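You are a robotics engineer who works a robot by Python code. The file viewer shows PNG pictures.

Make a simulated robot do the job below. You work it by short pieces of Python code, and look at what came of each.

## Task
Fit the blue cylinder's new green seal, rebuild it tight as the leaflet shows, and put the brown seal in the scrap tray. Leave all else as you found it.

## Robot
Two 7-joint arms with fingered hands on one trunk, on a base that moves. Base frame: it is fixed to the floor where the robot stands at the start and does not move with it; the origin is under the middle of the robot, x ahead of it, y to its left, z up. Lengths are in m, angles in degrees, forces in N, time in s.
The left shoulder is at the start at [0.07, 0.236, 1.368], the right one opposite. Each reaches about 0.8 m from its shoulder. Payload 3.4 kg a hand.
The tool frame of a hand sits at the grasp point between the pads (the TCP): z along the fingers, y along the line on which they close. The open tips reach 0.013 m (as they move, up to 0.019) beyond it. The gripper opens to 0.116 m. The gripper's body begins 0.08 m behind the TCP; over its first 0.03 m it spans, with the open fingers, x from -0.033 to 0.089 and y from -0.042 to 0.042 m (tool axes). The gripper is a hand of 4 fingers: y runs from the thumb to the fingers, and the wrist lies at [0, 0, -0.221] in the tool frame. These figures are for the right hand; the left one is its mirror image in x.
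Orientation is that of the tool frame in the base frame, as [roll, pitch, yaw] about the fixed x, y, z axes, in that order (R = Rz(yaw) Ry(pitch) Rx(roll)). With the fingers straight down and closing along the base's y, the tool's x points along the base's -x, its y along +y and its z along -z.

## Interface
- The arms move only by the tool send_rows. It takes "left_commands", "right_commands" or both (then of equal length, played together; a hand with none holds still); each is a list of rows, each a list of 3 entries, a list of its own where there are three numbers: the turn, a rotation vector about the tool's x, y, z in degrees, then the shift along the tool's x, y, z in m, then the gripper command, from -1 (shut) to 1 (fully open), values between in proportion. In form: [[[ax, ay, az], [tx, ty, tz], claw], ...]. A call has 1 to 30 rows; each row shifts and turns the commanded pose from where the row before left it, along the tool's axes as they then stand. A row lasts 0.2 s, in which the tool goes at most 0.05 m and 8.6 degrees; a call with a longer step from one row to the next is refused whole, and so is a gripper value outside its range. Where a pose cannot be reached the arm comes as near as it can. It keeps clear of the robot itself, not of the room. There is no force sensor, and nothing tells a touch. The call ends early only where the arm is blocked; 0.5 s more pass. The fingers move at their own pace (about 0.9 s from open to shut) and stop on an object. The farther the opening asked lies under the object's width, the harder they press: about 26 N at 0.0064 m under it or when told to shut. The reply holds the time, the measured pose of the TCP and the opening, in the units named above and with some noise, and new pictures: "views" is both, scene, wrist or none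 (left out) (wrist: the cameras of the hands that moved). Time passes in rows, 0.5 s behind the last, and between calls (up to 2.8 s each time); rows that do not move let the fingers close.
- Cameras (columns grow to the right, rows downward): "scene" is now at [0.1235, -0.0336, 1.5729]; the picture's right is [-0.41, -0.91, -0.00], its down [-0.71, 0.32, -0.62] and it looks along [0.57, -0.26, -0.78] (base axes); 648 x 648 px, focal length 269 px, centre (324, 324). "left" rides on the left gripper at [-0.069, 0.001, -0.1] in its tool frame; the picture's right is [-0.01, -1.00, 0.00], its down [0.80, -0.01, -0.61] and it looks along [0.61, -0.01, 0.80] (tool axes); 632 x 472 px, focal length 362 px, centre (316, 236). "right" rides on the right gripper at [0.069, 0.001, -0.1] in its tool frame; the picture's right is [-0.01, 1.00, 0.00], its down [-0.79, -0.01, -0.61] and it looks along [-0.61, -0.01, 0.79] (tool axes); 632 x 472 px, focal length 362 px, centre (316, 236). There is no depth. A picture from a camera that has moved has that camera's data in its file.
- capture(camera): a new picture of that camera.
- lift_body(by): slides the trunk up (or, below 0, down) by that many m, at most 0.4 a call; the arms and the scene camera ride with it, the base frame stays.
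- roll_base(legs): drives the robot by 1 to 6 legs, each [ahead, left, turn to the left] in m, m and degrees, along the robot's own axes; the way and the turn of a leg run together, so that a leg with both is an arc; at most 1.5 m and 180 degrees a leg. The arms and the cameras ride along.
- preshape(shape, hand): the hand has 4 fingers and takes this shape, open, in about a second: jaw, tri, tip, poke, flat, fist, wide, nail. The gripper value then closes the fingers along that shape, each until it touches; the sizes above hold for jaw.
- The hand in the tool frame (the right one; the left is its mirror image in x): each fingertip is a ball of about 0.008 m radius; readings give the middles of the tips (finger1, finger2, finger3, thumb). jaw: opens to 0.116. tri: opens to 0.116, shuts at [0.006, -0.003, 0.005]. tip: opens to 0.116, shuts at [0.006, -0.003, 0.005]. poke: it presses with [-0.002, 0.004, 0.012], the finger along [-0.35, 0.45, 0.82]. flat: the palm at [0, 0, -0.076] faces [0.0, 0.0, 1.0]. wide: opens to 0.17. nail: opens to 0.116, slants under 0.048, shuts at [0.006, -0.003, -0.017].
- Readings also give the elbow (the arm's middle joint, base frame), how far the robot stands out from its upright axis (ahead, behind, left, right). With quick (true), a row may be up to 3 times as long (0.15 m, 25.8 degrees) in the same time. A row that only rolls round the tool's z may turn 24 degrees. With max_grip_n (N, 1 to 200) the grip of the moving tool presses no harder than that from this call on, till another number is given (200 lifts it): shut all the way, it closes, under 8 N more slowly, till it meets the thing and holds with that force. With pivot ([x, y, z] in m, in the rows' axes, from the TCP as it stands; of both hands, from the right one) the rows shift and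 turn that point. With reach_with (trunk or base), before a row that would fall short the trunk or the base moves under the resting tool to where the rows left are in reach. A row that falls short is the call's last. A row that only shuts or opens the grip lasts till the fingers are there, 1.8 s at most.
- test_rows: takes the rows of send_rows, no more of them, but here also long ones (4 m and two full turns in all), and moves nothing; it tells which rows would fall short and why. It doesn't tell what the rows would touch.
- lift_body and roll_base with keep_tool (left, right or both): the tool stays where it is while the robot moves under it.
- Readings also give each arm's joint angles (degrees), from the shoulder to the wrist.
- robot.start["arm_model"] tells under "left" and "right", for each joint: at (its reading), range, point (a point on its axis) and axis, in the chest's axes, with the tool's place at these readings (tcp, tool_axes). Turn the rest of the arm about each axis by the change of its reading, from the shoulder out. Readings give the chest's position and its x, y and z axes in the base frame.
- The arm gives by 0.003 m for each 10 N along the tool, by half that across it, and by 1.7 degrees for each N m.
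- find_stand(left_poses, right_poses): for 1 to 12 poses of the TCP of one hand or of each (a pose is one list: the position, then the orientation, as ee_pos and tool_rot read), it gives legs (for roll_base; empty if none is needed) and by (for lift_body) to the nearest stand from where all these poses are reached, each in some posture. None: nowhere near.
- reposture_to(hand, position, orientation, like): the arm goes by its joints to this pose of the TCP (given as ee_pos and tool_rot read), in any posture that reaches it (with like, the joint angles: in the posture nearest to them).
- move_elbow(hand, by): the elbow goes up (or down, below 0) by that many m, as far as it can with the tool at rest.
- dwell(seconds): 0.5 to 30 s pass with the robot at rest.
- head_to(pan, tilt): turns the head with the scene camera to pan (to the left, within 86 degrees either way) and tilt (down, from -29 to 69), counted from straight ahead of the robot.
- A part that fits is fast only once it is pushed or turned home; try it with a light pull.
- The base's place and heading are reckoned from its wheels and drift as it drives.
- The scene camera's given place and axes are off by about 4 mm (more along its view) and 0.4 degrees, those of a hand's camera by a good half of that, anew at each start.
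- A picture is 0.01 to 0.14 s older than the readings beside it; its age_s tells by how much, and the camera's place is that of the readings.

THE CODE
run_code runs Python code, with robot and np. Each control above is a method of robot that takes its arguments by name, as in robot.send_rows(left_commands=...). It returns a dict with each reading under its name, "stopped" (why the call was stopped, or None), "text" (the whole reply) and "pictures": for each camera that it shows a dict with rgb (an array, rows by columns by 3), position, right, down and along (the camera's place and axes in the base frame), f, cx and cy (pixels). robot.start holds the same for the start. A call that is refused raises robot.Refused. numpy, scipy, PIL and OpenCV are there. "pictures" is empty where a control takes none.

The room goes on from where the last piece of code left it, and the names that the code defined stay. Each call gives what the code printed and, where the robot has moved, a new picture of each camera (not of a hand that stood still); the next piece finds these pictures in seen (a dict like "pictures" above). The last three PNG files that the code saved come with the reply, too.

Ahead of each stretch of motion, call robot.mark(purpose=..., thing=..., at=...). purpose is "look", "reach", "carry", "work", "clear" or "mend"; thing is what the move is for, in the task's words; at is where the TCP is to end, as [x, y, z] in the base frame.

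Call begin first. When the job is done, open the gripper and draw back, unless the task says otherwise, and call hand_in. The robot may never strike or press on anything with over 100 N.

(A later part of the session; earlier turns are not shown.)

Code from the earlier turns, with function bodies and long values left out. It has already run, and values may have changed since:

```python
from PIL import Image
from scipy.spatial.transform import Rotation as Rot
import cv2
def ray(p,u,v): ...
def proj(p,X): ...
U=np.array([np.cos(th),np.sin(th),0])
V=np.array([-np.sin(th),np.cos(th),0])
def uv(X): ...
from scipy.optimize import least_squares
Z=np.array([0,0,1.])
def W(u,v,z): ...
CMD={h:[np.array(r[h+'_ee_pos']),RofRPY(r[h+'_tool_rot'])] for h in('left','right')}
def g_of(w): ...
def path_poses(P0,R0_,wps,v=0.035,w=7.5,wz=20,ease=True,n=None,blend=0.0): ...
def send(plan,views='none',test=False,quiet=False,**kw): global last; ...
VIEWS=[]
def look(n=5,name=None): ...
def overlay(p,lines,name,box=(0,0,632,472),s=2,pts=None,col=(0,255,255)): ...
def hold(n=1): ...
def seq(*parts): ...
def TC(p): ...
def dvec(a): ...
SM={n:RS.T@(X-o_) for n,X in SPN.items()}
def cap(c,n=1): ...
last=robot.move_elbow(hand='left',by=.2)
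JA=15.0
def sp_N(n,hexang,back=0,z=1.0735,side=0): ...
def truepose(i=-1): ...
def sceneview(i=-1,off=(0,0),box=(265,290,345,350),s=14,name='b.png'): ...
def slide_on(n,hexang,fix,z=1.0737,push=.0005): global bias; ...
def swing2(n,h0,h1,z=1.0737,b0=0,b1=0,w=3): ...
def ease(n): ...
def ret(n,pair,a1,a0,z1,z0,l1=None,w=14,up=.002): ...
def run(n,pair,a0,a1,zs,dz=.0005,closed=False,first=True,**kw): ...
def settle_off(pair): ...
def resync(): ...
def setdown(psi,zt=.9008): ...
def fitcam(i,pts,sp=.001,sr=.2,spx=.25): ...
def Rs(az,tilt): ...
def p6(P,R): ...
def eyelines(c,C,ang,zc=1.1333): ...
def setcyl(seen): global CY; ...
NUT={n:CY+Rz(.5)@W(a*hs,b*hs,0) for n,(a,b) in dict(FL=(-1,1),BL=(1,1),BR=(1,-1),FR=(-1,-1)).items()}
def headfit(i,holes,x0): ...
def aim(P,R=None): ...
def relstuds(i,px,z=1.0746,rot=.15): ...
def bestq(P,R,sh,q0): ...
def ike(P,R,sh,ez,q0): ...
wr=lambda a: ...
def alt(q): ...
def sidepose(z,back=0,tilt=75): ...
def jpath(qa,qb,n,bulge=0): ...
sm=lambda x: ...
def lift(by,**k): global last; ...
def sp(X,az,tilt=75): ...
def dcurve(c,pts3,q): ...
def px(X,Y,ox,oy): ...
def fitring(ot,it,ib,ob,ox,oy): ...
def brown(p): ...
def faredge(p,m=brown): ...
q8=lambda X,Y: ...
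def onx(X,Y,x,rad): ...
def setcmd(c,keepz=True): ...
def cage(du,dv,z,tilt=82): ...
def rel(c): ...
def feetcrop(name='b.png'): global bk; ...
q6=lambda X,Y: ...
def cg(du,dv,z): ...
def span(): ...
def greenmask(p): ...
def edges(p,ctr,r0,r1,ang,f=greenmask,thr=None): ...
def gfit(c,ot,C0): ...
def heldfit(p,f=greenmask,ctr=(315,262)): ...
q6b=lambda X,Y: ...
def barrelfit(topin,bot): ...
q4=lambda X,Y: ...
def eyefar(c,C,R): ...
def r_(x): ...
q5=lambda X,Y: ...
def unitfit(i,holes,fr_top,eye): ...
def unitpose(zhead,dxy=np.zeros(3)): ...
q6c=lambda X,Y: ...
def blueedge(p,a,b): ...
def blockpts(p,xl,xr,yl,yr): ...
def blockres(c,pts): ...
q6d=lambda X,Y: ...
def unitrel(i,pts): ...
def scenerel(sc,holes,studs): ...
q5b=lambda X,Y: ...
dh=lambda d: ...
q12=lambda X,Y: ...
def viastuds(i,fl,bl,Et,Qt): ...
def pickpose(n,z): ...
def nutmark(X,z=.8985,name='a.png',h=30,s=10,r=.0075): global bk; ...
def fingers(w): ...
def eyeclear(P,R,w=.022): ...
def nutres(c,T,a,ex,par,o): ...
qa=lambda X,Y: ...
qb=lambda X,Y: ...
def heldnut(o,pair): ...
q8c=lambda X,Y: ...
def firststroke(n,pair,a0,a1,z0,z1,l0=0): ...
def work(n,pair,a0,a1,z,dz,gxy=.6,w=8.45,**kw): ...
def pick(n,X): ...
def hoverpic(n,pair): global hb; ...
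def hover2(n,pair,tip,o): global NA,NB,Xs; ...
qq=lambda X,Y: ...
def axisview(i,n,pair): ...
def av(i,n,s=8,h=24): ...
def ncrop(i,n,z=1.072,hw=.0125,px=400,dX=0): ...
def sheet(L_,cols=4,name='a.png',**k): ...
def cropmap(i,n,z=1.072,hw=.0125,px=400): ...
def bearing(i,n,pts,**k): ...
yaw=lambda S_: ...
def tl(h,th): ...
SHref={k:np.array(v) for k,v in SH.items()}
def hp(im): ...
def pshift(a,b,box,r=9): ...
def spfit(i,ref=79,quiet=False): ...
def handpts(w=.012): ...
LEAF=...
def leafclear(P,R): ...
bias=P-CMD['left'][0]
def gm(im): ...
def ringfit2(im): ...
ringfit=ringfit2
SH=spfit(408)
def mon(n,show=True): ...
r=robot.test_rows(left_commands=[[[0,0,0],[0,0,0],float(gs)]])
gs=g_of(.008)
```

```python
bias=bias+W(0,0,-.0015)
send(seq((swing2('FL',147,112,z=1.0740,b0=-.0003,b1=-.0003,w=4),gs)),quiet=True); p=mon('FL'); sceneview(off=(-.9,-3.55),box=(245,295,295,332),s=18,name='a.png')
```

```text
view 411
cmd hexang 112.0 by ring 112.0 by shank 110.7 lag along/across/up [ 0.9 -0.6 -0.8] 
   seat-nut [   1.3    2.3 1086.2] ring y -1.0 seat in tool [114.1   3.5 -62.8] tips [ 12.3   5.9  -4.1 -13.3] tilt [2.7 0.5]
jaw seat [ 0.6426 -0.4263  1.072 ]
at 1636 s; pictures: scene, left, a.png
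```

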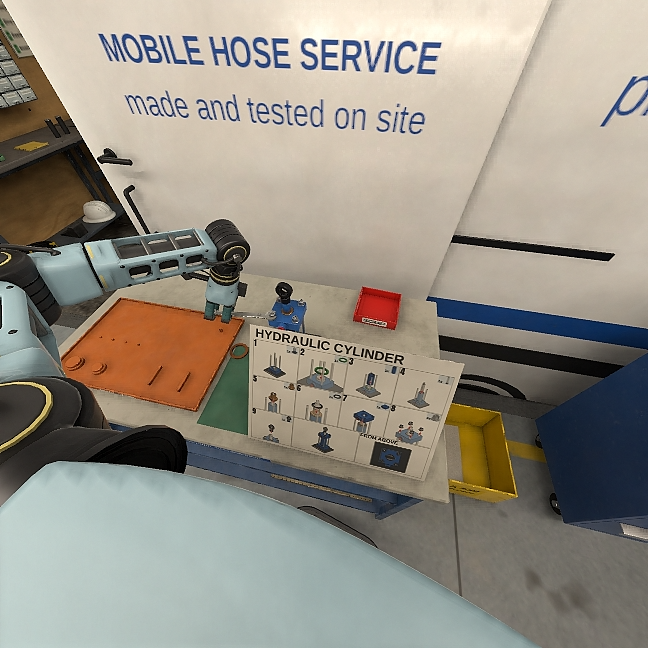

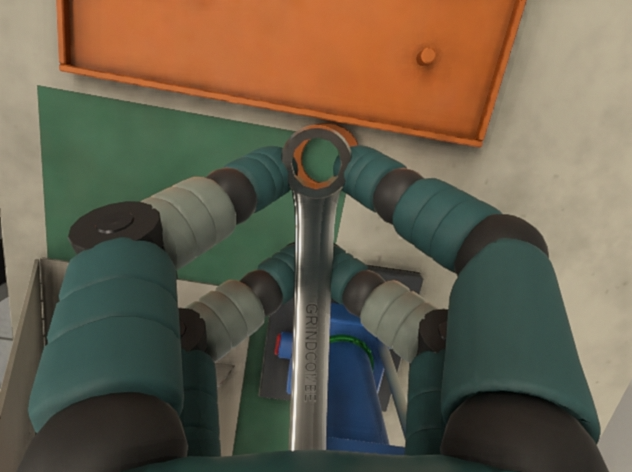

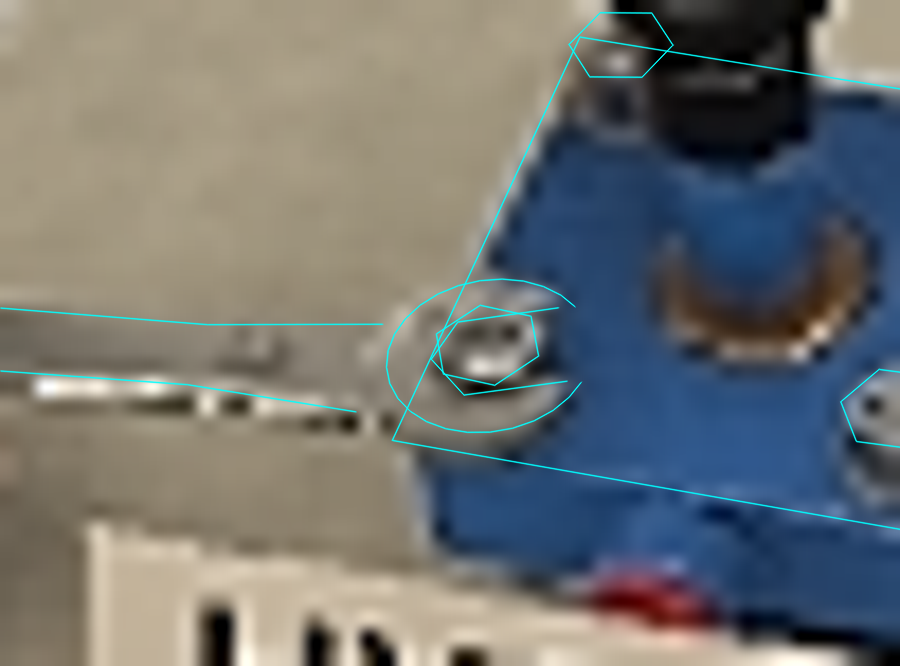

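```python
def spfit(i,ref=79,quiet=False):
    a,b=hp(VIEWS[ref]['rgb']),hp(VIEWS[i]['rgb']); obs=[]
    for nm,box in(('GR',(305,304,320,330)),('IN',(305,325,320,352)),('CO',(305,348,320,375)),('BE',(304,378,319,409))):
        d,s=pshift(a,b,box,r=6); obs.append((nm,np.array([(box[0]+box[2])/2,(box[1]+box[3])/2]),d,s))
    obs=[o for o in obs if o[3]>.35 and np.abs(o[2]).max()<5.9]
    ra,rb=np.array([314.7,164.6,25.3]),ringfit(VIEWS[i]['rgb'])
    tc=TC(VIEWS[i]); n_=SHref['R'][:,2]
    def onpl(px,X0): o,d=ray(tc,*px); return o+d*((X0-o)@n_)/(d@n_)
    Xs_=[onpl(px,SHref['O']) for _,px,_,_ in obs]+[onpl(ra[:2],SHref['rc'])]; ds=[o[2] for o in obs]+[rb[:2]-ra[:2]]
    T=lambda x,X:Rot.from_rotvec(x[3:]).apply(X-SHref['rc'])+SHref['rc']+x[:3]
    res=lambda x:np.concatenate([(proj(tc,T(x,X))-proj(tc,X)-d)/.3 for X,d in zip(Xs_,ds)]+[[x[0]/.001,x[2]/.0005,x[3]/np.radians(1),x[4]/np.radians(3),x[5]/np.radians(3)]])
    s=least_squares(res,np.zeros(6),x_scale=1e-3,loss='soft_l1'); o={k:(Rot.from_rotvec(s.x[3:]).as_matrix()@v if k=='R' else T(s.x,v)) for k,v in SHref.items()}
    if not quiet: print(i,[(n,d.round(1).tolist(),round(float(sc),2)) for n,_,d,sc in obs],'ring',(rb-ra).round(2),'rot',np.degrees(s.x[3:]).round(2),'seat',(o['nut']*1000).round(1))
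    return o
for k in(82,84,85,87,88,410,411): spfit(k)
send(seq((swing2('FL',112,92,z=1.0740,b0=-.0003,b1=-.0003,w=3),gs)),quiet=True); p=mon('FL'); sceneview(off=(-.9,-3.55),box=(245,295,295,332),s=18,name='a.png')
```

```text
82 [('GR', [-0.2, -0.2], 0.56), ('IN', [-0.4, -0.3], 0.71), ('CO', [-0.2, -0.3], 0.73), ('BE', [-0.2, -0.7], 0.4)] ring [ 0.92 -0.4   0.53] rot [-0.18 -0.25  0.35] seat [118.4  -0.3 -52.1]
84 [('GR', [2.9, -2.0], 0.5), ('IN', [1.8, -2.0], 0.61), ('CO', [1.1, -2.0], 0.72), ('BE', [-0.2, -2.1], 0.39)] ring [ 9.38 -2.22  0.44] rot [ 0.05 -0.25  1.97] seat [117.8   1.6 -51.8]
85 [('GR', [3.2, -2.0], 0.42), ('IN', [3.3, -1.8], 0.44), ('CO', [3.2, -1.5], 0.59), ('BE', [3.1, -1.2], 0.74)] ring [ 3.6  -3.58  0.7 ] rot [ 0.03  0.21 -0.09] seat [117.1  -2.  -52.9]
87 [('BE', [-4.4, -1.6], 0.51)] ring [ 6.14 -0.87  0.77] rot [ 0.06 -0.31  2.4 ] seat [118.3   3.5 -51.7]
88 [('IN', [2.7, 1.0], 0.55), ('CO', [2.9, 1.3], 0.77), ('BE', [2.6, 1.5], 0.51)] ring [ 3.96 -0.49  0.64] rot [-0.05  0.52  0.14] seat [117.7  -1.6 -53.9]
410 [('GR', [-0.0, -2.1], 0.6), ('IN', [-0.5, -2.4], 0.61), ('CO', [-0.8, -2.9], 0.73), ('BE', [-1.2, -3.6], 0.68)] ring [ 2.07 -0.18 -0.04] rot [ 0.1  -1.11  0.73] seat [119.2   0.6 -49.6]
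411 [('GR', [-0.4, -3.1], 0.57), ('IN', [-1.0, -3.3], 0.68), ('CO', [-0.9, -4.1], 0.72)] ring [ 1.68 -1.01  0.15] rot [ 0.01 -1.44  0.74] seat [119.2   0.6 -48.8]
view 412
cmd hexang 92.0 by ring 92.7 by shank 92.6 lag along/across/up [ 0.3  0.7 -0.7] 
   seat-nut [   0.4   -0.6 1072.1] ring y -0.6 seat in tool [119.4   0.1 -49.2] tips [ 12.3   5.9  -4.1 -13.3] tilt [2.9 0. ]
jaw seat [ 0.6419 -0.4271  1.0724]
at 1638 s; pictures: scene, left, a.png
```

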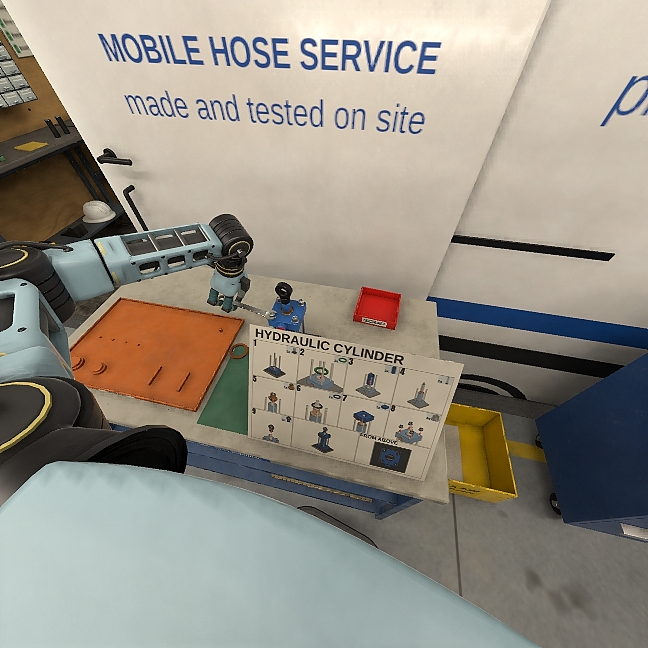

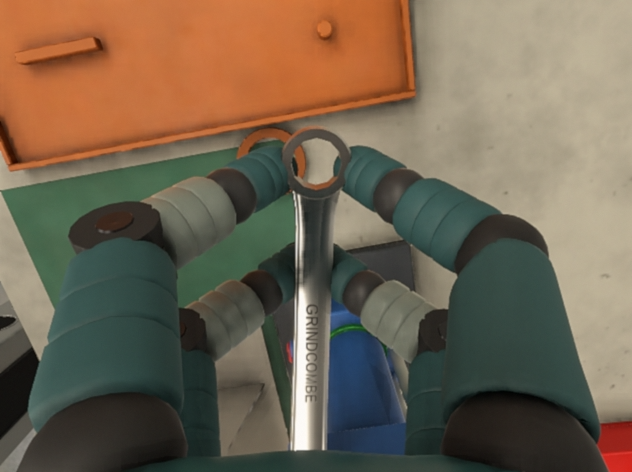

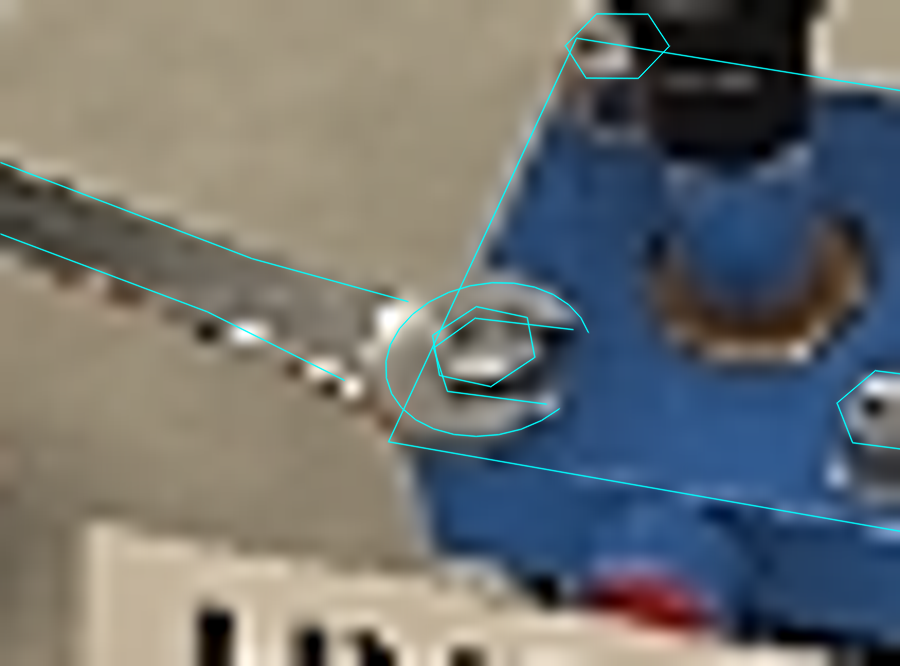

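```python
send(seq((swing2('FL',92,67,z=1.0740,b0=-.0003,b1=-.0003,w=3),gs)),quiet=True); p=mon('FL'); sceneview(off=(-.9,-3.55),box=(245,290,295,332),s=18,name='a.png')
```

```text
view 413
cmd hexang 67.0 by ring 67.4 by shank 67.1 lag along/across/up [ 1.5 -0.1  0.1] 
   seat-nut [   1.6   -0.3 1072.2] ring y -0.7 seat in tool [119.5   1.2 -48.9] tips [ 12.3   5.9  -4.1 -12.5] tilt [ 3.5 -0.1]
jaw seat [ 0.6432 -0.4269  1.0728]
at 1641 s; pictures: scene, left, a.png
```

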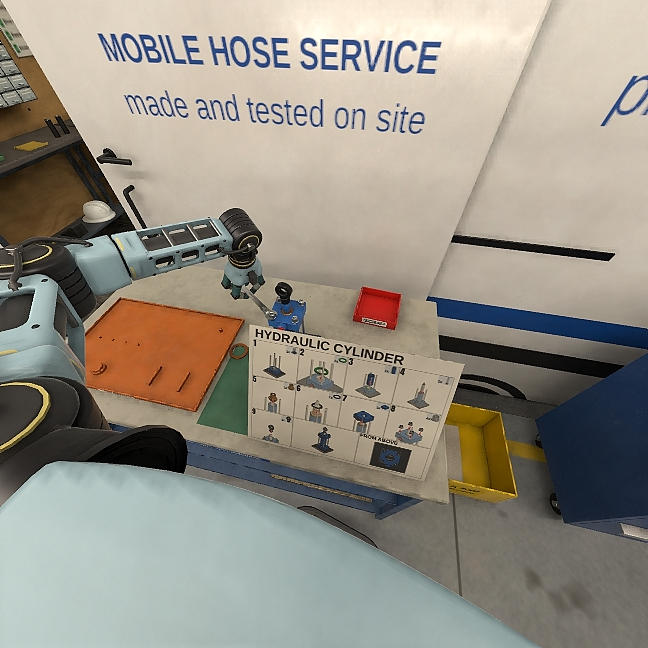

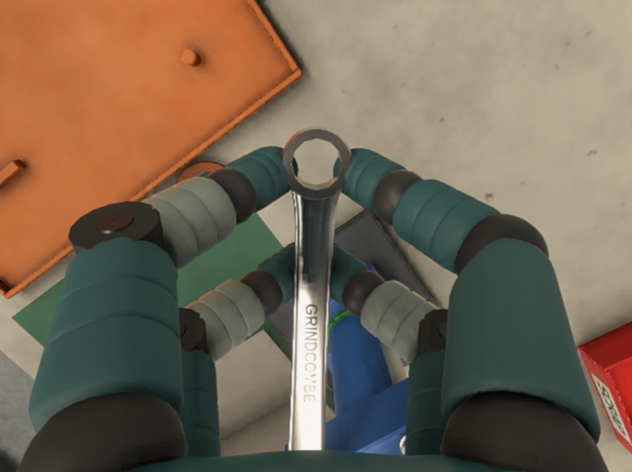

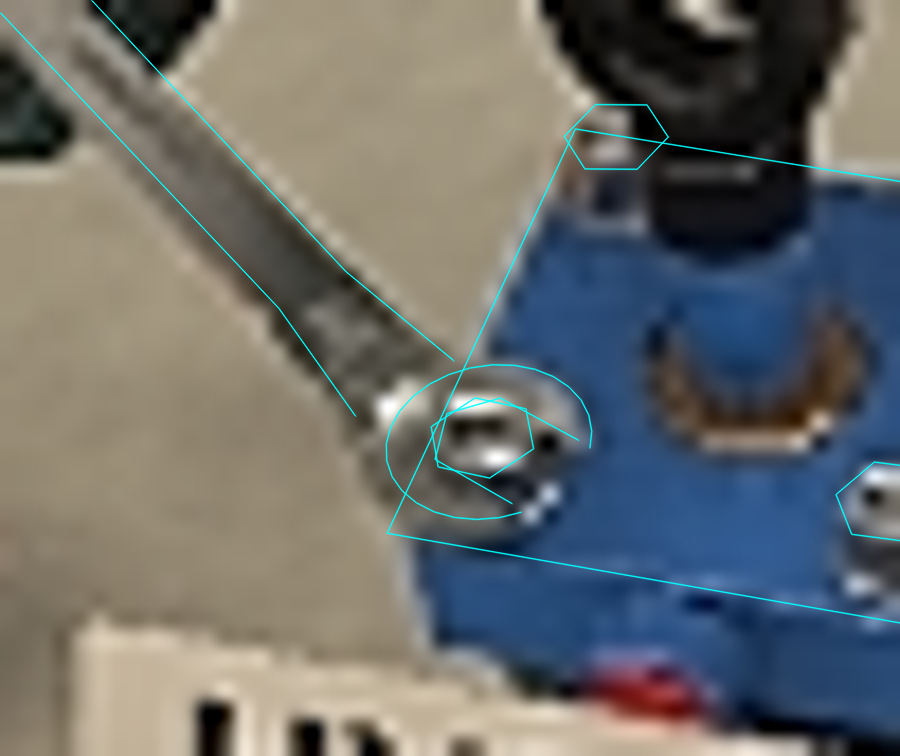

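```python
print([eyeclear(*sp_N('FL',a),.012) for a in(50,42)])
send(seq((swing2('FL',67,43,z=1.0740,b0=-.0003,b1=-.0008,w=3),gs)),quiet=True); p=mon('FL'); sceneview(off=(-.9,-3.55),box=(245,285,300,332),s=17,name='a.png')
```

```text
[42.0, 37.9]
view 414
cmd hexang 43.0 by ring 43.3 by shank 43.0 lag along/across/up [ 3.  -0.  -0.9] 
   seat-nut [   2.5    0.1 1072. ] ring y -0.7 seat in tool [119.3   1.8 -49.6] tips [ 12.3   5.9  -4.1 -12.5] tilt [ 3.5 -0.4]
jaw seat [ 0.6441 -0.4274  1.0719]
at 1643 s; pictures: scene, left, a.png
```

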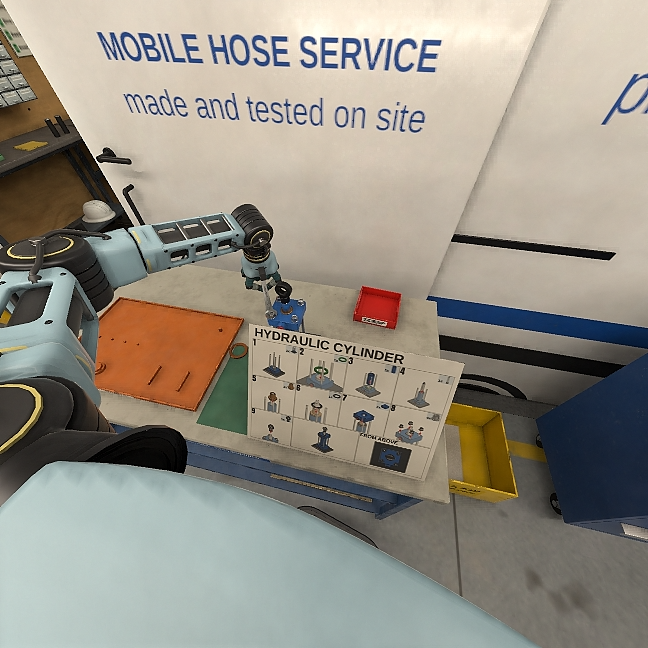

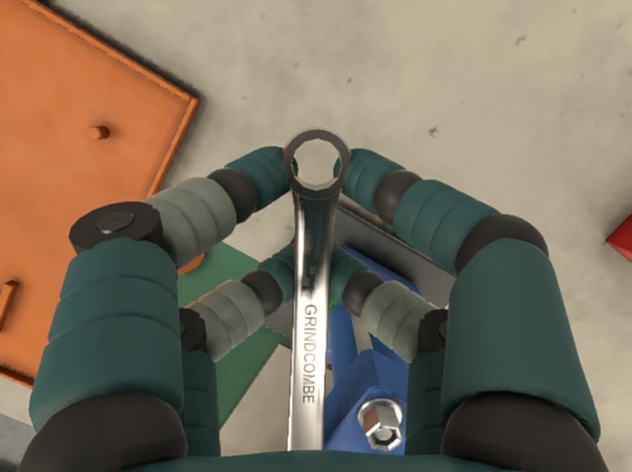

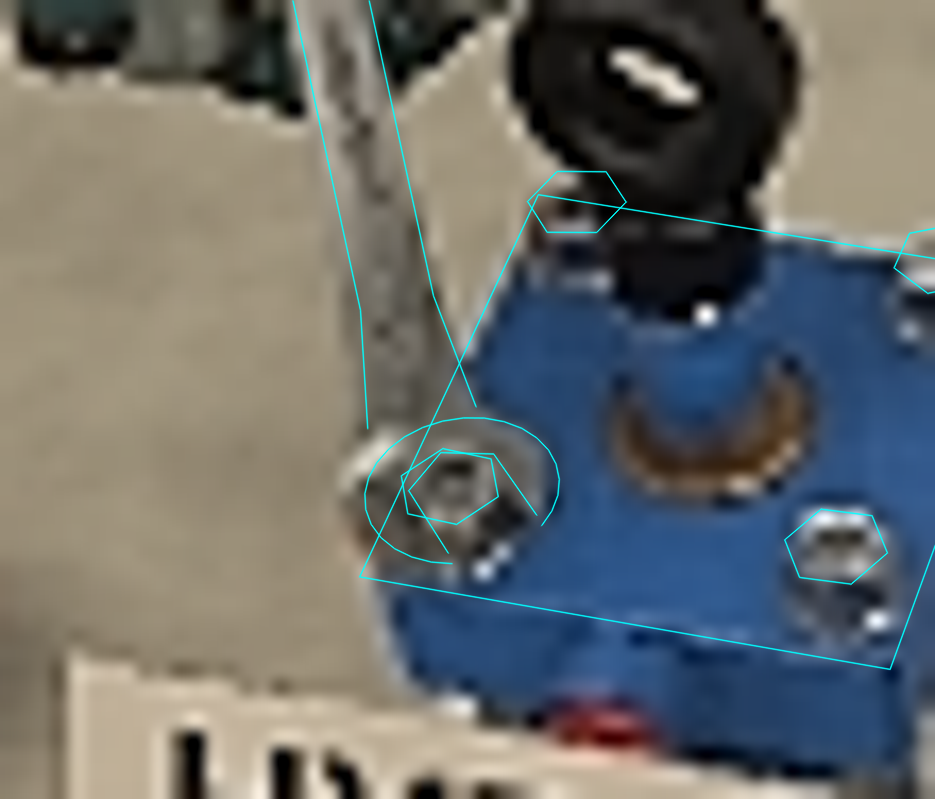

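```python
bias=bias+dvec(28)*.0015
send(seq((swing2('FL',43,32,z=1.0740,b0=-.0008,b1=-.0008,w=3),gs)),quiet=True); p=mon('FL'); sheet([(414,'BL'),(415,'BL')],cols=2,hw=.015,name='b.png'); sceneview(off=(-.9,-3.55),box=(245,285,300,332),s=17,name='a.png')
```

```text
view 415
cmd hexang 32.0 by ring 32.7 by shank 32.2 lag along/across/up [ 1.2  1.1 -2.3] 
   seat-nut [   1.3    0.6 1071.2] ring y -0.7 seat in tool [118.8   1.1 -49.6] tips [ 12.3   5.9  -4.1 -12.5] tilt [ 4.6 -0.5]
jaw seat [ 0.642  -0.4271  1.0709]
at 1645 s; pictures: scene, left, b.png, a.png
```

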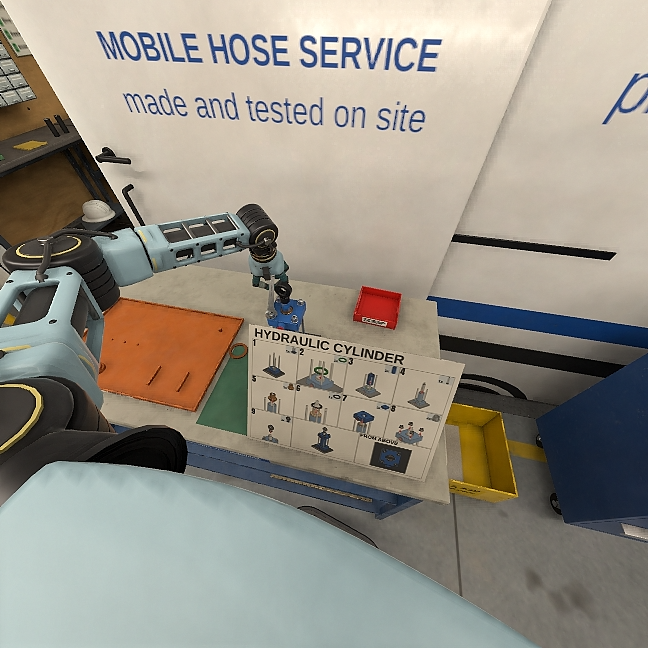

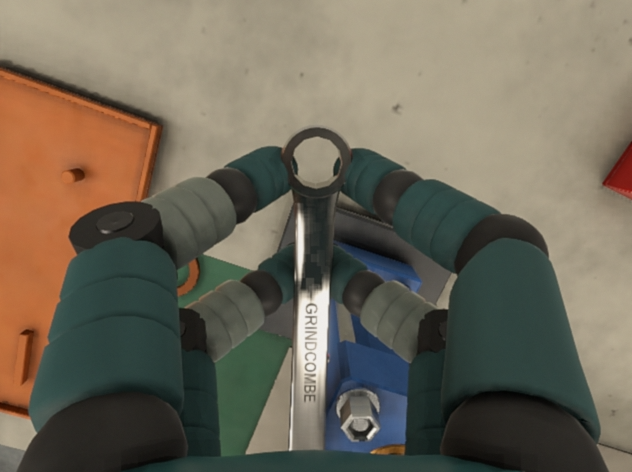

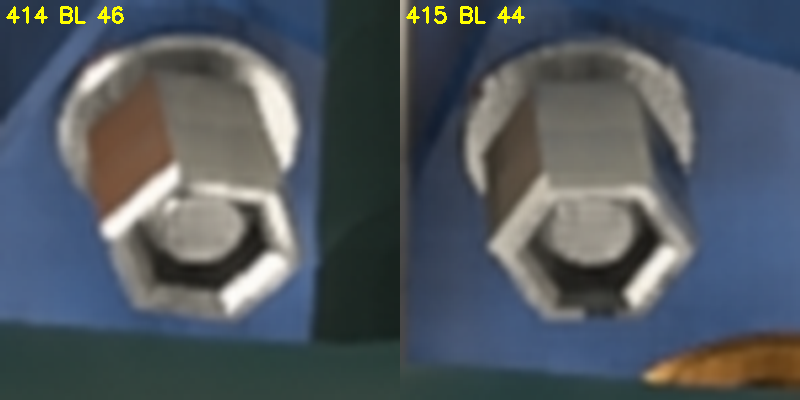

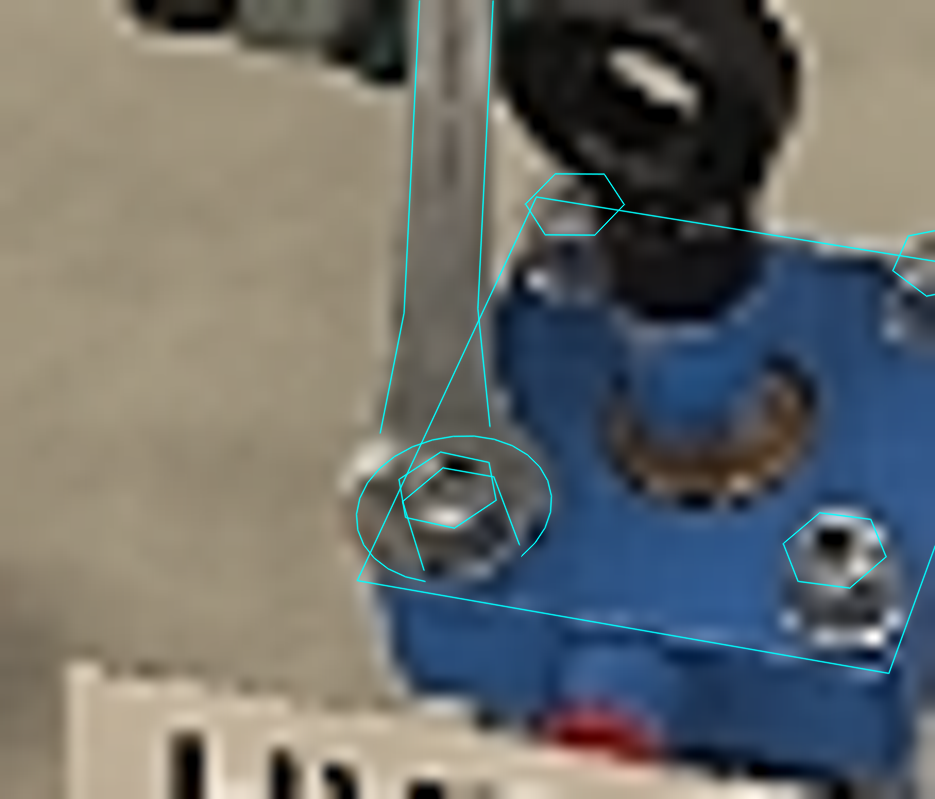

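```python
bearing(415,'BL',[(545,175),(652,189),(696,250),(642,316),(545,317),(487,248)],hw=.015)
def reseat(n,h1,h0,z=1.0745,back=.024):
    a=path_poses(*CMD['left'],[sp_N(n,h1,back,z)],n=3,ease=False)
    b=swing2(n,h1,h0,z=z,b0=back,b1=back,w=7.5)
    send(seq((a+b+b[-1:],gs)),quiet=True)
P,R=truepose(); bias=bias+W(0,0,-.0008)
print(leafclear(*sp_N('FL',153)),leafclear(*sp_N('FL',153,.024)))
reseat('FL',32,153); p=mon('FL'); SH=spfit(len(VIEWS)-1); sceneview(off=(-.9,-3.55),box=(250,300,290,330),s=24,name='a.png')
```

```text
415 BL centre [ 0.6992 -0.4259] corner bearing 49.0 r 7.1 rms 0.32
4 13
view 416
cmd hexang 153.0 by ring 156.6 by shank 153.1 lag along/across/up [-1.6  3.8  1.3] 
   seat-nut [  21.7   10.1 1078. ] ring y -0.7 seat in tool [118.4   1.9 -52.7] tips [ 12.3   5.9  -4.1 -12.5] tilt [ 2.6 -0.4]
416 [('GR', [-1.3, 0.1], 0.57), ('IN', [-2.0, 0.2], 0.68), ('CO', [-2.6, 0.3], 0.68), ('BE', [-3.4, 0.3], 0.65)] ring [ 1.89  0.54 -0.12] rot [0.24 0.12 1.19] seat [118.4   1.9 -52.7]
jaw seat [ 0.6185 -0.42    1.078 ]
at 1650 s; pictures: scene, left, a.png
```

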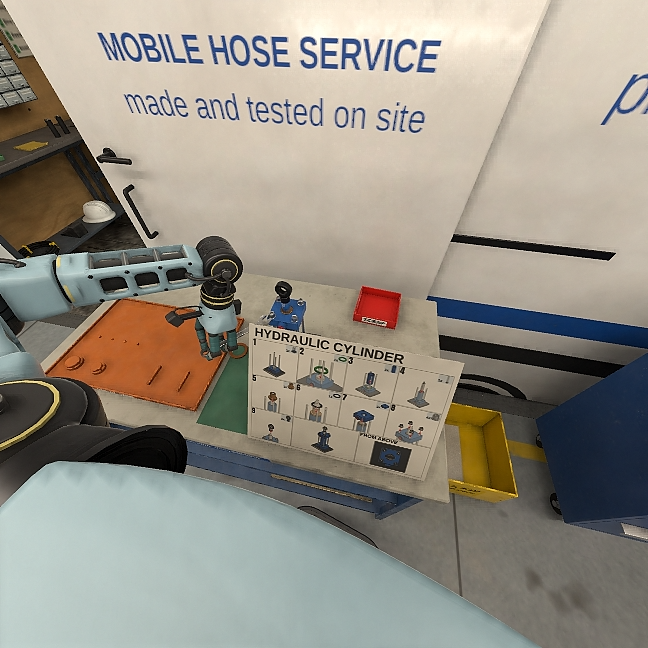

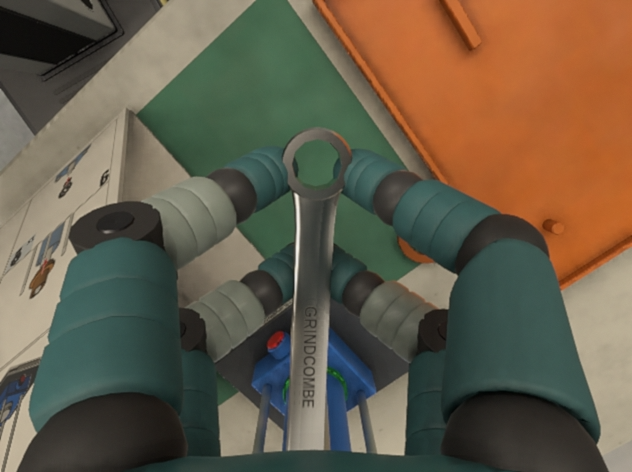

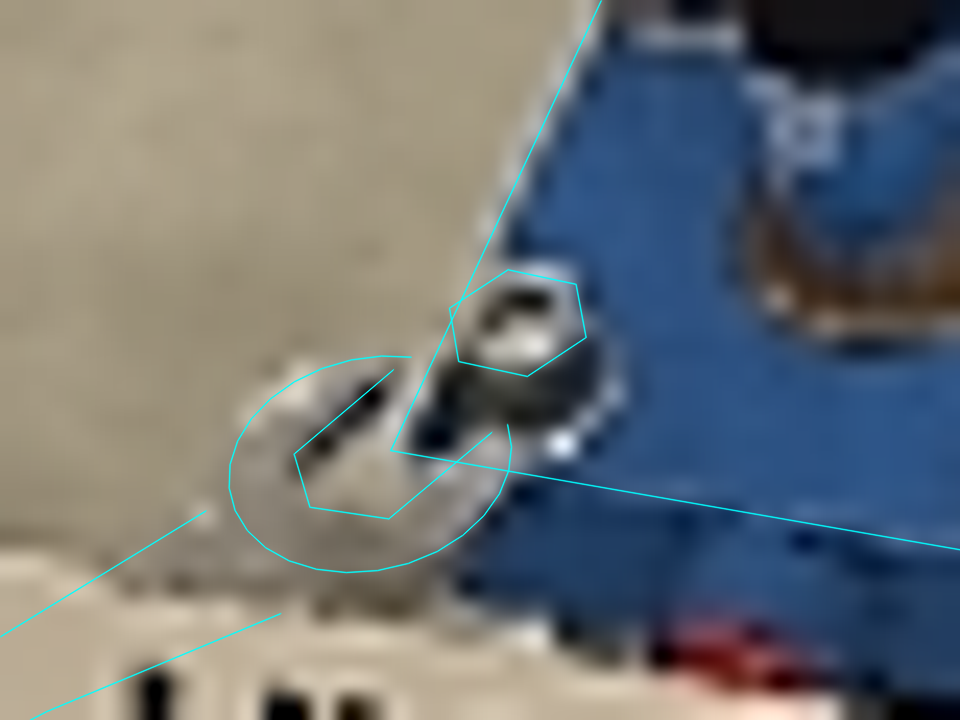

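```python
def leafclear2(P,R):
    f=np.vstack([fingers(.012),[[x,y,z,.0] for x in(-.033,0,.033) for y in(-.042,0,.042) for z in(-.08,-.10,-.123)],[[0,0,z,.04] for z in(-.15,-.18,-.21)]]); X=f[:,:3]@R.T+P; d=np.linalg.norm(X[:,None]-LEAF[None],axis=2).min(1)-f[:,3]; k=d.argmin(); return round(float(d[k]*1000)),f[k].round(3).tolist()
P,R=truepose(); bias=P+R@SH['nut']-(CMD['left'][0]+CMD['left'][1]@SH['nut']); print(uv(bias)*1000)
tp=lambda q:(q[0]+bias,q[1])
print([(a,leafclear2(*tp(sp_N('FL',a)))) for a in(153,150,147)])
if leafclear2(*tp(sp_N('FL',151)))[0]>6:
    z=1.0735
    on=path_poses(*CMD['left'],[sp_N('FL',152,.019,z),sp_N('FL',151,-.0003,z)],v=.006)
    send(seq((on+on[-1:],gs)),quiet=True); p=mon('FL'); sceneview(off=(-.9,-3.55),box=(250,300,290,330),s=24,name='a.png')
```

```text
[ 2.1212 -2.7604  0.2427]
[(153, (11, [0.033, 0.042, -0.08, 0.0])), (150, (14, [0.033, 0.042, -0.08, 0.0])), (147, (18, [0.033, 0.042, -0.08, 0.0]))]
view 417
cmd hexang 151.0 by ring 151.1 by shank 150.7 lag along/across/up [ 4.2 -0.7  0.6] 
   seat-nut [   4.2    0.2 1074.1] ring y -0.6 seat in tool [117.9   3.7 -53. ] tips [ 12.3   5.9  -3.7 -13.4] tilt [ 2.4 -0.5]
jaw seat [ 0.6397 -0.4231  1.0736]
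at 1653 s; pictures: scene, left, a.png
```

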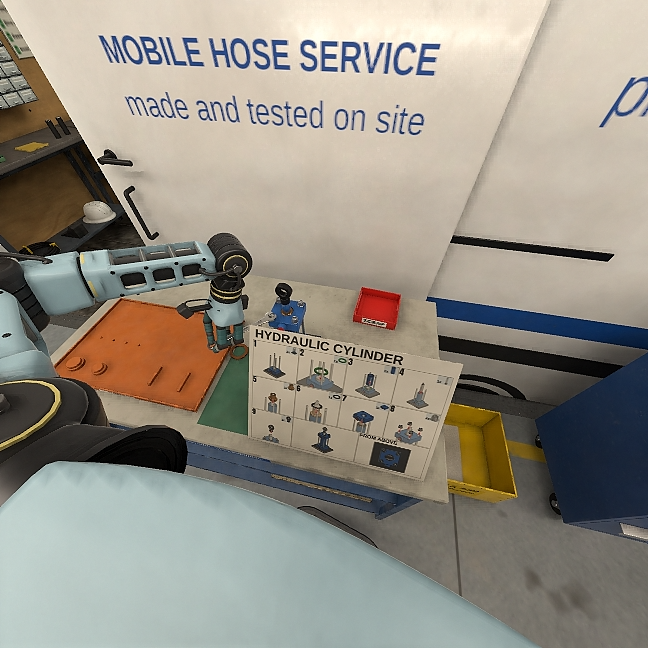

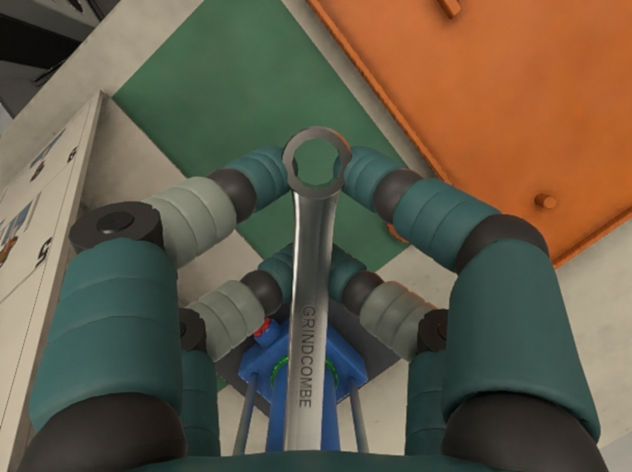

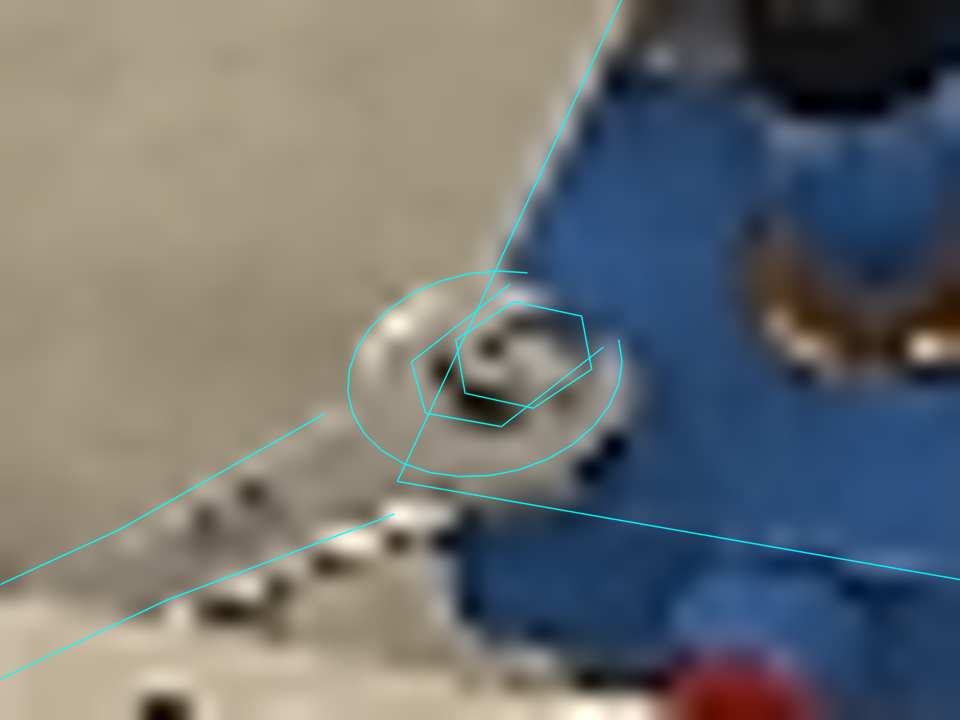

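```python
bias=bias+dvec(136)*.0028-dvec(226)*.0012
send(seq(([sp_N('FL',150,-.0003,1.0732)],gs),(swing2('FL',150,116,z=1.0732,b0=-.0003,b1=0,w=3.5),gs)),quiet=True); p=mon('FL'); sceneview(off=(-.9,-3.55),box=(245,295,295,332),s=18,name='a.png')
```

```text
view 418
cmd hexang 116.0 by ring 116.6 by shank 116.9 lag along/across/up [0.8 0.4 0.3] 
   seat-nut [   1.1   -1.5 1072.7] ring y -0.6 seat in tool [118.2   1.1 -52.7] tips [ 12.3   5.9  -4.1 -13.1] tilt [ 2.6 -0.2]
jaw seat [ 0.6421 -0.4261  1.0726]
at 1656 s; pictures: scene, left, a.png
```

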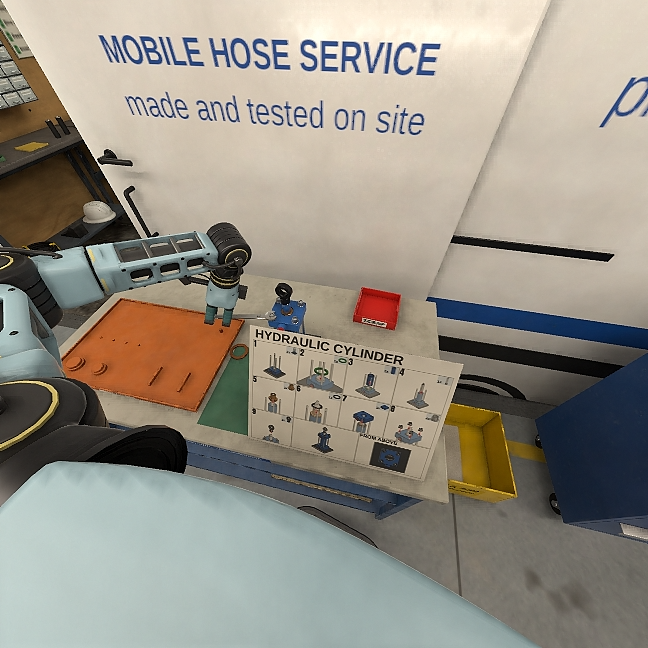

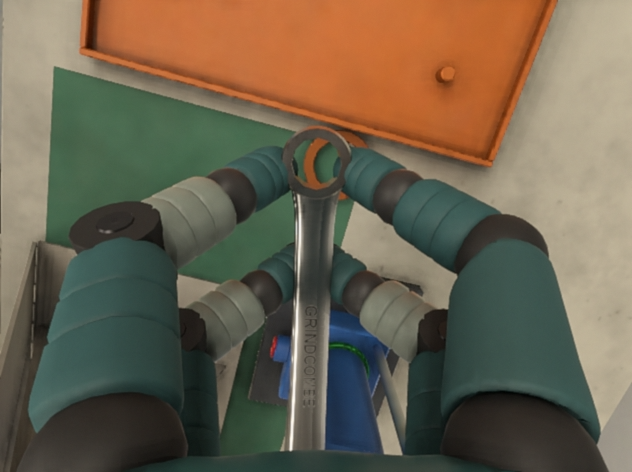

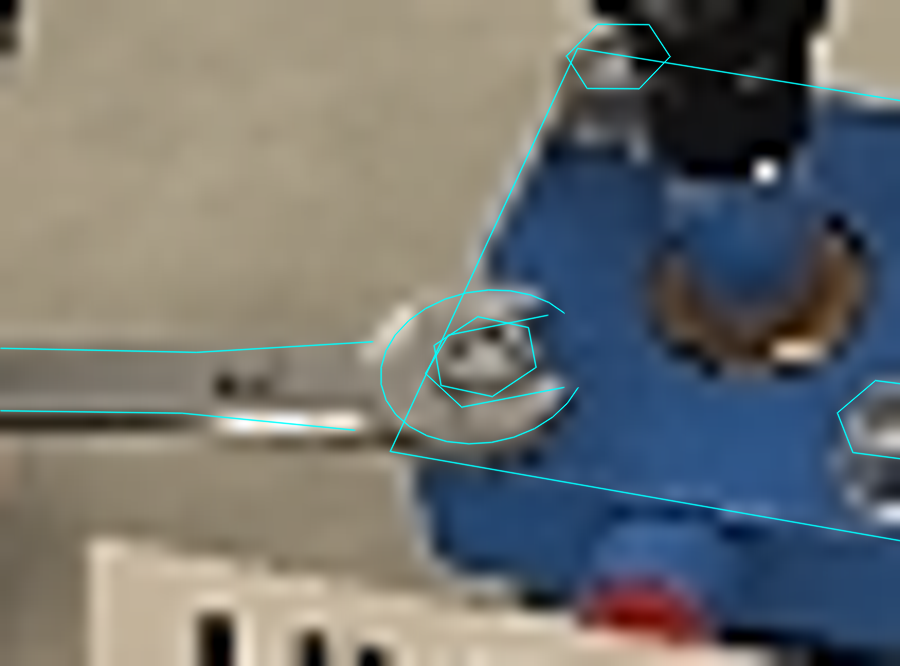

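```python
def loadof(p):
    P,R=truepose(); Pc,Rc=CMD['left']; hh=Rc@SH['R'][:,0]; h=np.degrees(np.arctan2(hh@V,hh@U)); e=P-bias-Pc
    return (p['S']['rc'][1]*1000,e@dvec(h+90)*1000)
def advance(n,h0,h1,step=12,z=1.0732,ring0=-.7,b=0):
    h=h0
    while h>h1:
        h2=max(h1,h-step); send(seq((swing2(n,h,h2,z=z,b0=b,b1=b,w=3.1),gs)),quiet=True); h=h2; p=mon(n); ry,lag=loadof(p)
        if last['stopped'] or ry-ring0>.6 or lag>2.6: print('LOAD'); break
    return h
h=advance('FL',116,44); sceneview(off=(-.9,-3.55),box=(245,288,295,332),s=18,name='a.png')
```

```text
view 419
cmd hexang 104.0 by ring 104.8 by shank 104.6 lag along/across/up [ 0.2  0.8 -0.2] 
   seat-nut [   0.8   -0.5 1072.4] ring y -0.6 seat in tool [117.5   2.2 -53.2] tips [ 12.3   5.9  -4.1 -13.8] tilt [2.7 0.2]
view 420
cmd hexang 92.0 by ring 95.5 by shank 94.9 lag along/across/up [1.5 7.3 0.1] 
   seat-nut [   2.5    1.  1070.7] ring y 0.3 seat in tool [118.2  -2.5 -51.2] tips [ 18.1   5.9  -4.8 -10.1] tilt [-0.6  1.6]
LOAD
jaw seat [ 0.6367 -0.4244  1.072 ]
at 1660 s; pictures: scene, left, a.png
```

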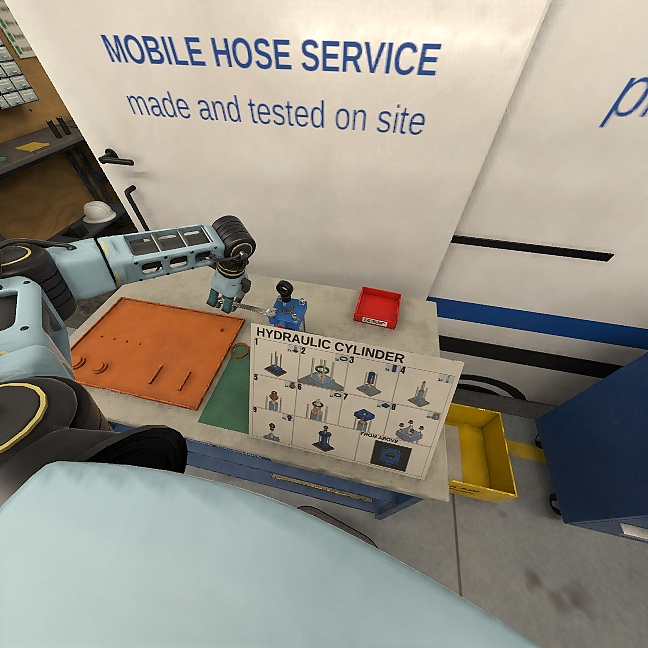

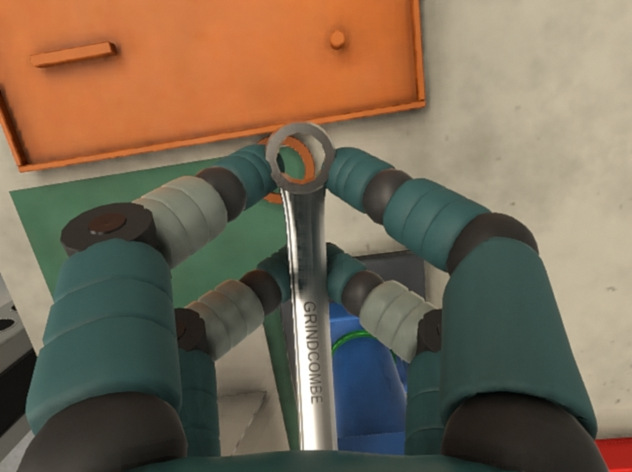

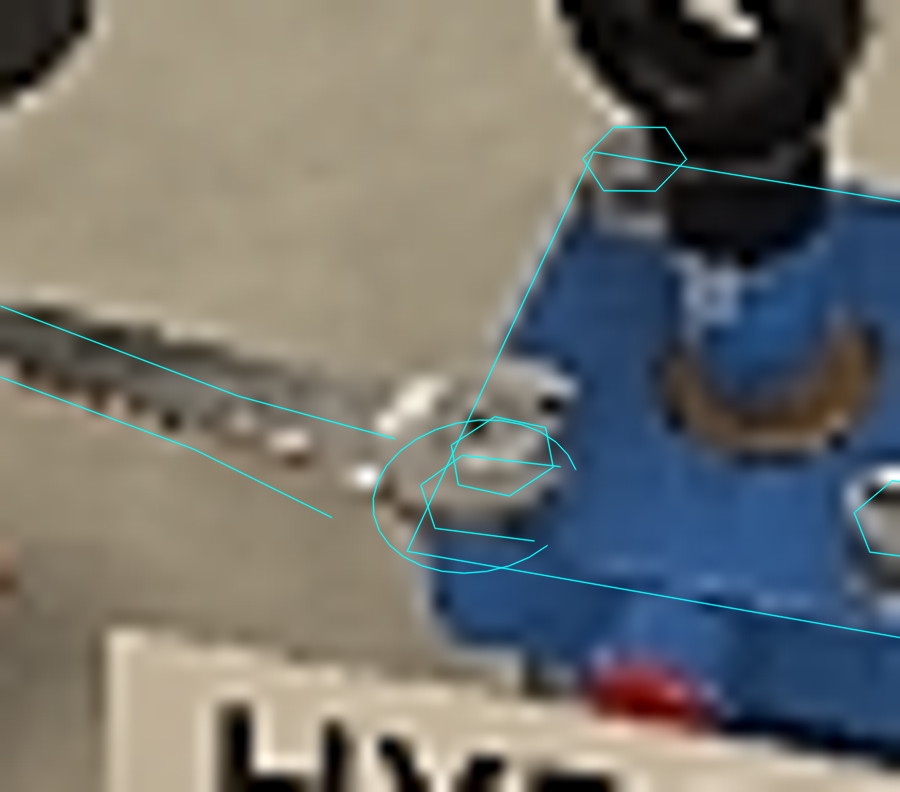

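```python
def scal(pa,pb,name=None):
    "warp scene picture b onto a by the static things, then report shifts on the cylinder"
    ga,gb=[cv2.cvtColor(q['scene']['rgb'].astype(np.uint8),cv2.COLOR_RGB2GRAY).astype(np.float32) for q in(pa,pb)]
    st=[(252,326,300,345),(300,330,350,352),(352,290,402,330),(228,342,250,362)]; cy=[('eye',(274,282,295,302)),('head',(283,304,306,324)),('gland',(280,304,296,316))]
    def sh(box):
        x0,y0,x1,y1=box; w=np.eye(2,3,dtype=np.float32); w[:,2]=[x0,y0]; d,_=pshift(ga,gb,box,6); w[:,2]+=d.astype(np.float32)
        _,w=cv2.findTransformECC(ga[y0:y1,x0:x1],gb,w,cv2.MOTION_TRANSLATION,(3,60,1e-5),None,3); return w[:,2]-[x0,y0]
    s=np.array([sh(b) for b in st]); print('static',s.round(2).tolist())
    for n,b in cy: print(n,(sh(b)-s[[0,1,2]].mean(0)).round(2),end=' ')
    print()
for k in(412,418,419,420): print(k); scal(VIEWS[408],VIEWS[k])
Image.fromarray(np.hstack([overlay(VIEWS[k],[],None,(225,100,445,460),2.4) for k in(412,419,420)])).save('a.png')
```

```text
412
static [[-0.37, -2.16], [0.17, -2.12], [0.44, -1.45], [-0.77, -1.26]]
eye [-0.35 -0.5 ] head [-0.16 -0.11] gland [-0.53 -0.43] 
418
static [[-0.33, -1.57], [0.07, -1.6], [0.36, -1.02], [-0.7, -0.94]]
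eye [-0.27 -0.3 ] head [-0.58 -0.11] gland [-0.65 -0.47] 
419
static [[-0.3, -2.51], [0.31, -2.48], [0.53, -1.64], [-0.78, -1.56]]
eye [-0.37 -0.48] head [-0.32  0.03] gland [-0.44 -0.41] 
420
static [[0.84, -3.49], [1.21, -3.55], [0.76, -1.71], [0.18, -1.8]]
eye [-0.31 -1.12] head [-0.27 -0.34] gland [-0.14 -1.38]
at 1660 s; pictures: a.png
```

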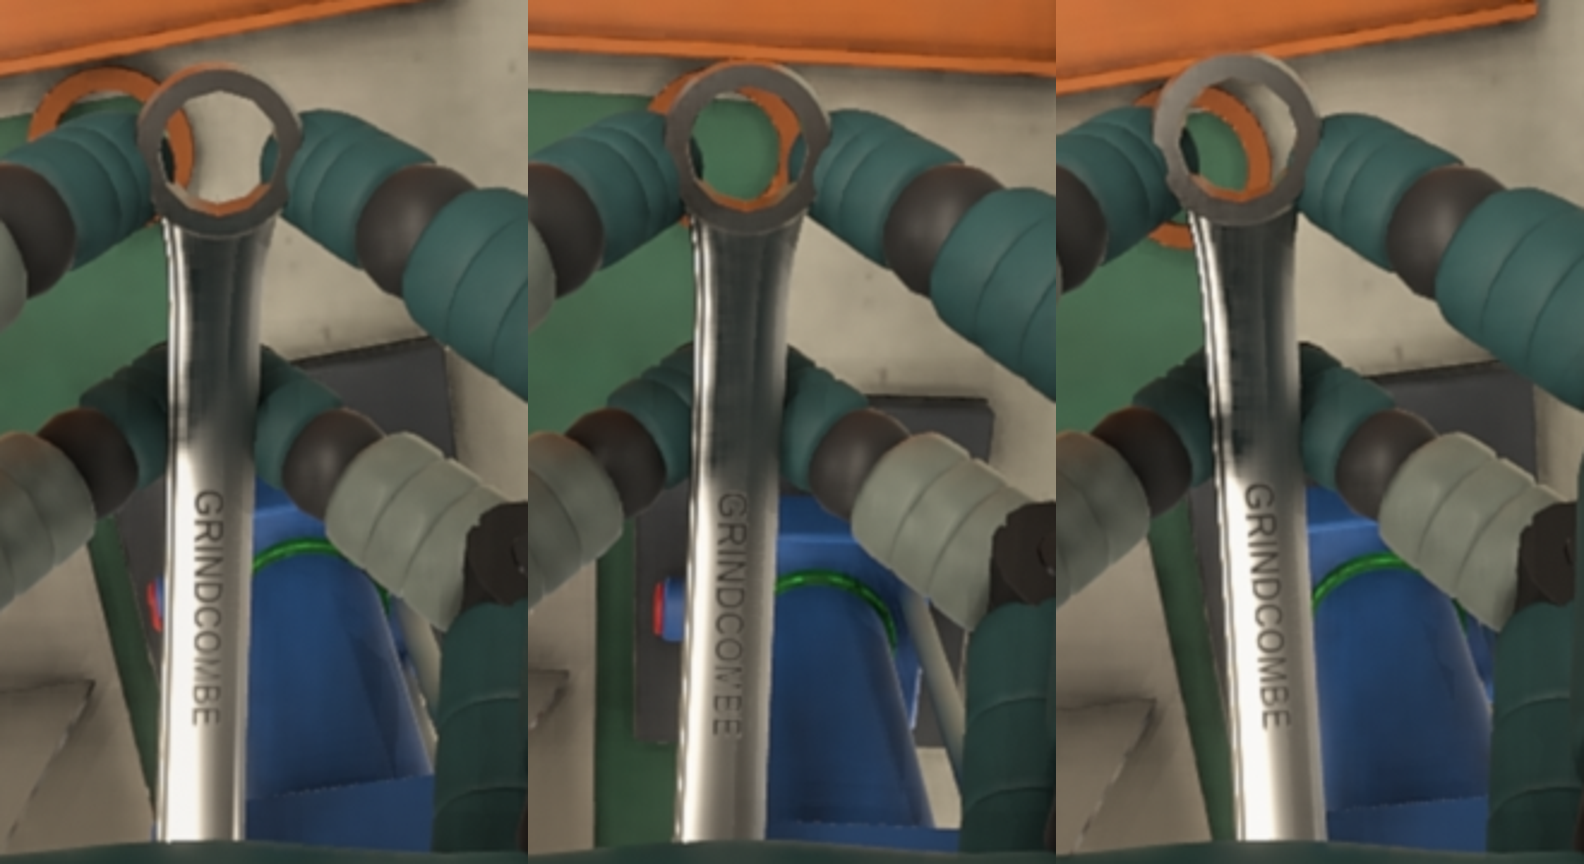

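```python
Image.fromarray(np.vstack([np.hstack([overlay(VIEWS[k],[],None,b,12) for b in bs]) for k,bs in((412,[(390,225,425,260),(397,80,432,115),(-10+0,175,25,210)]),(420,[(405,235,440,270),(408,86,443,121),(0,175,35,210)]))])).save('a.png')
print(ringfit(VIEWS[420]['rgb']))
```

```text
[313.5281 162.1784  25.29  ]
at 1660 s; pictures: a.png
```

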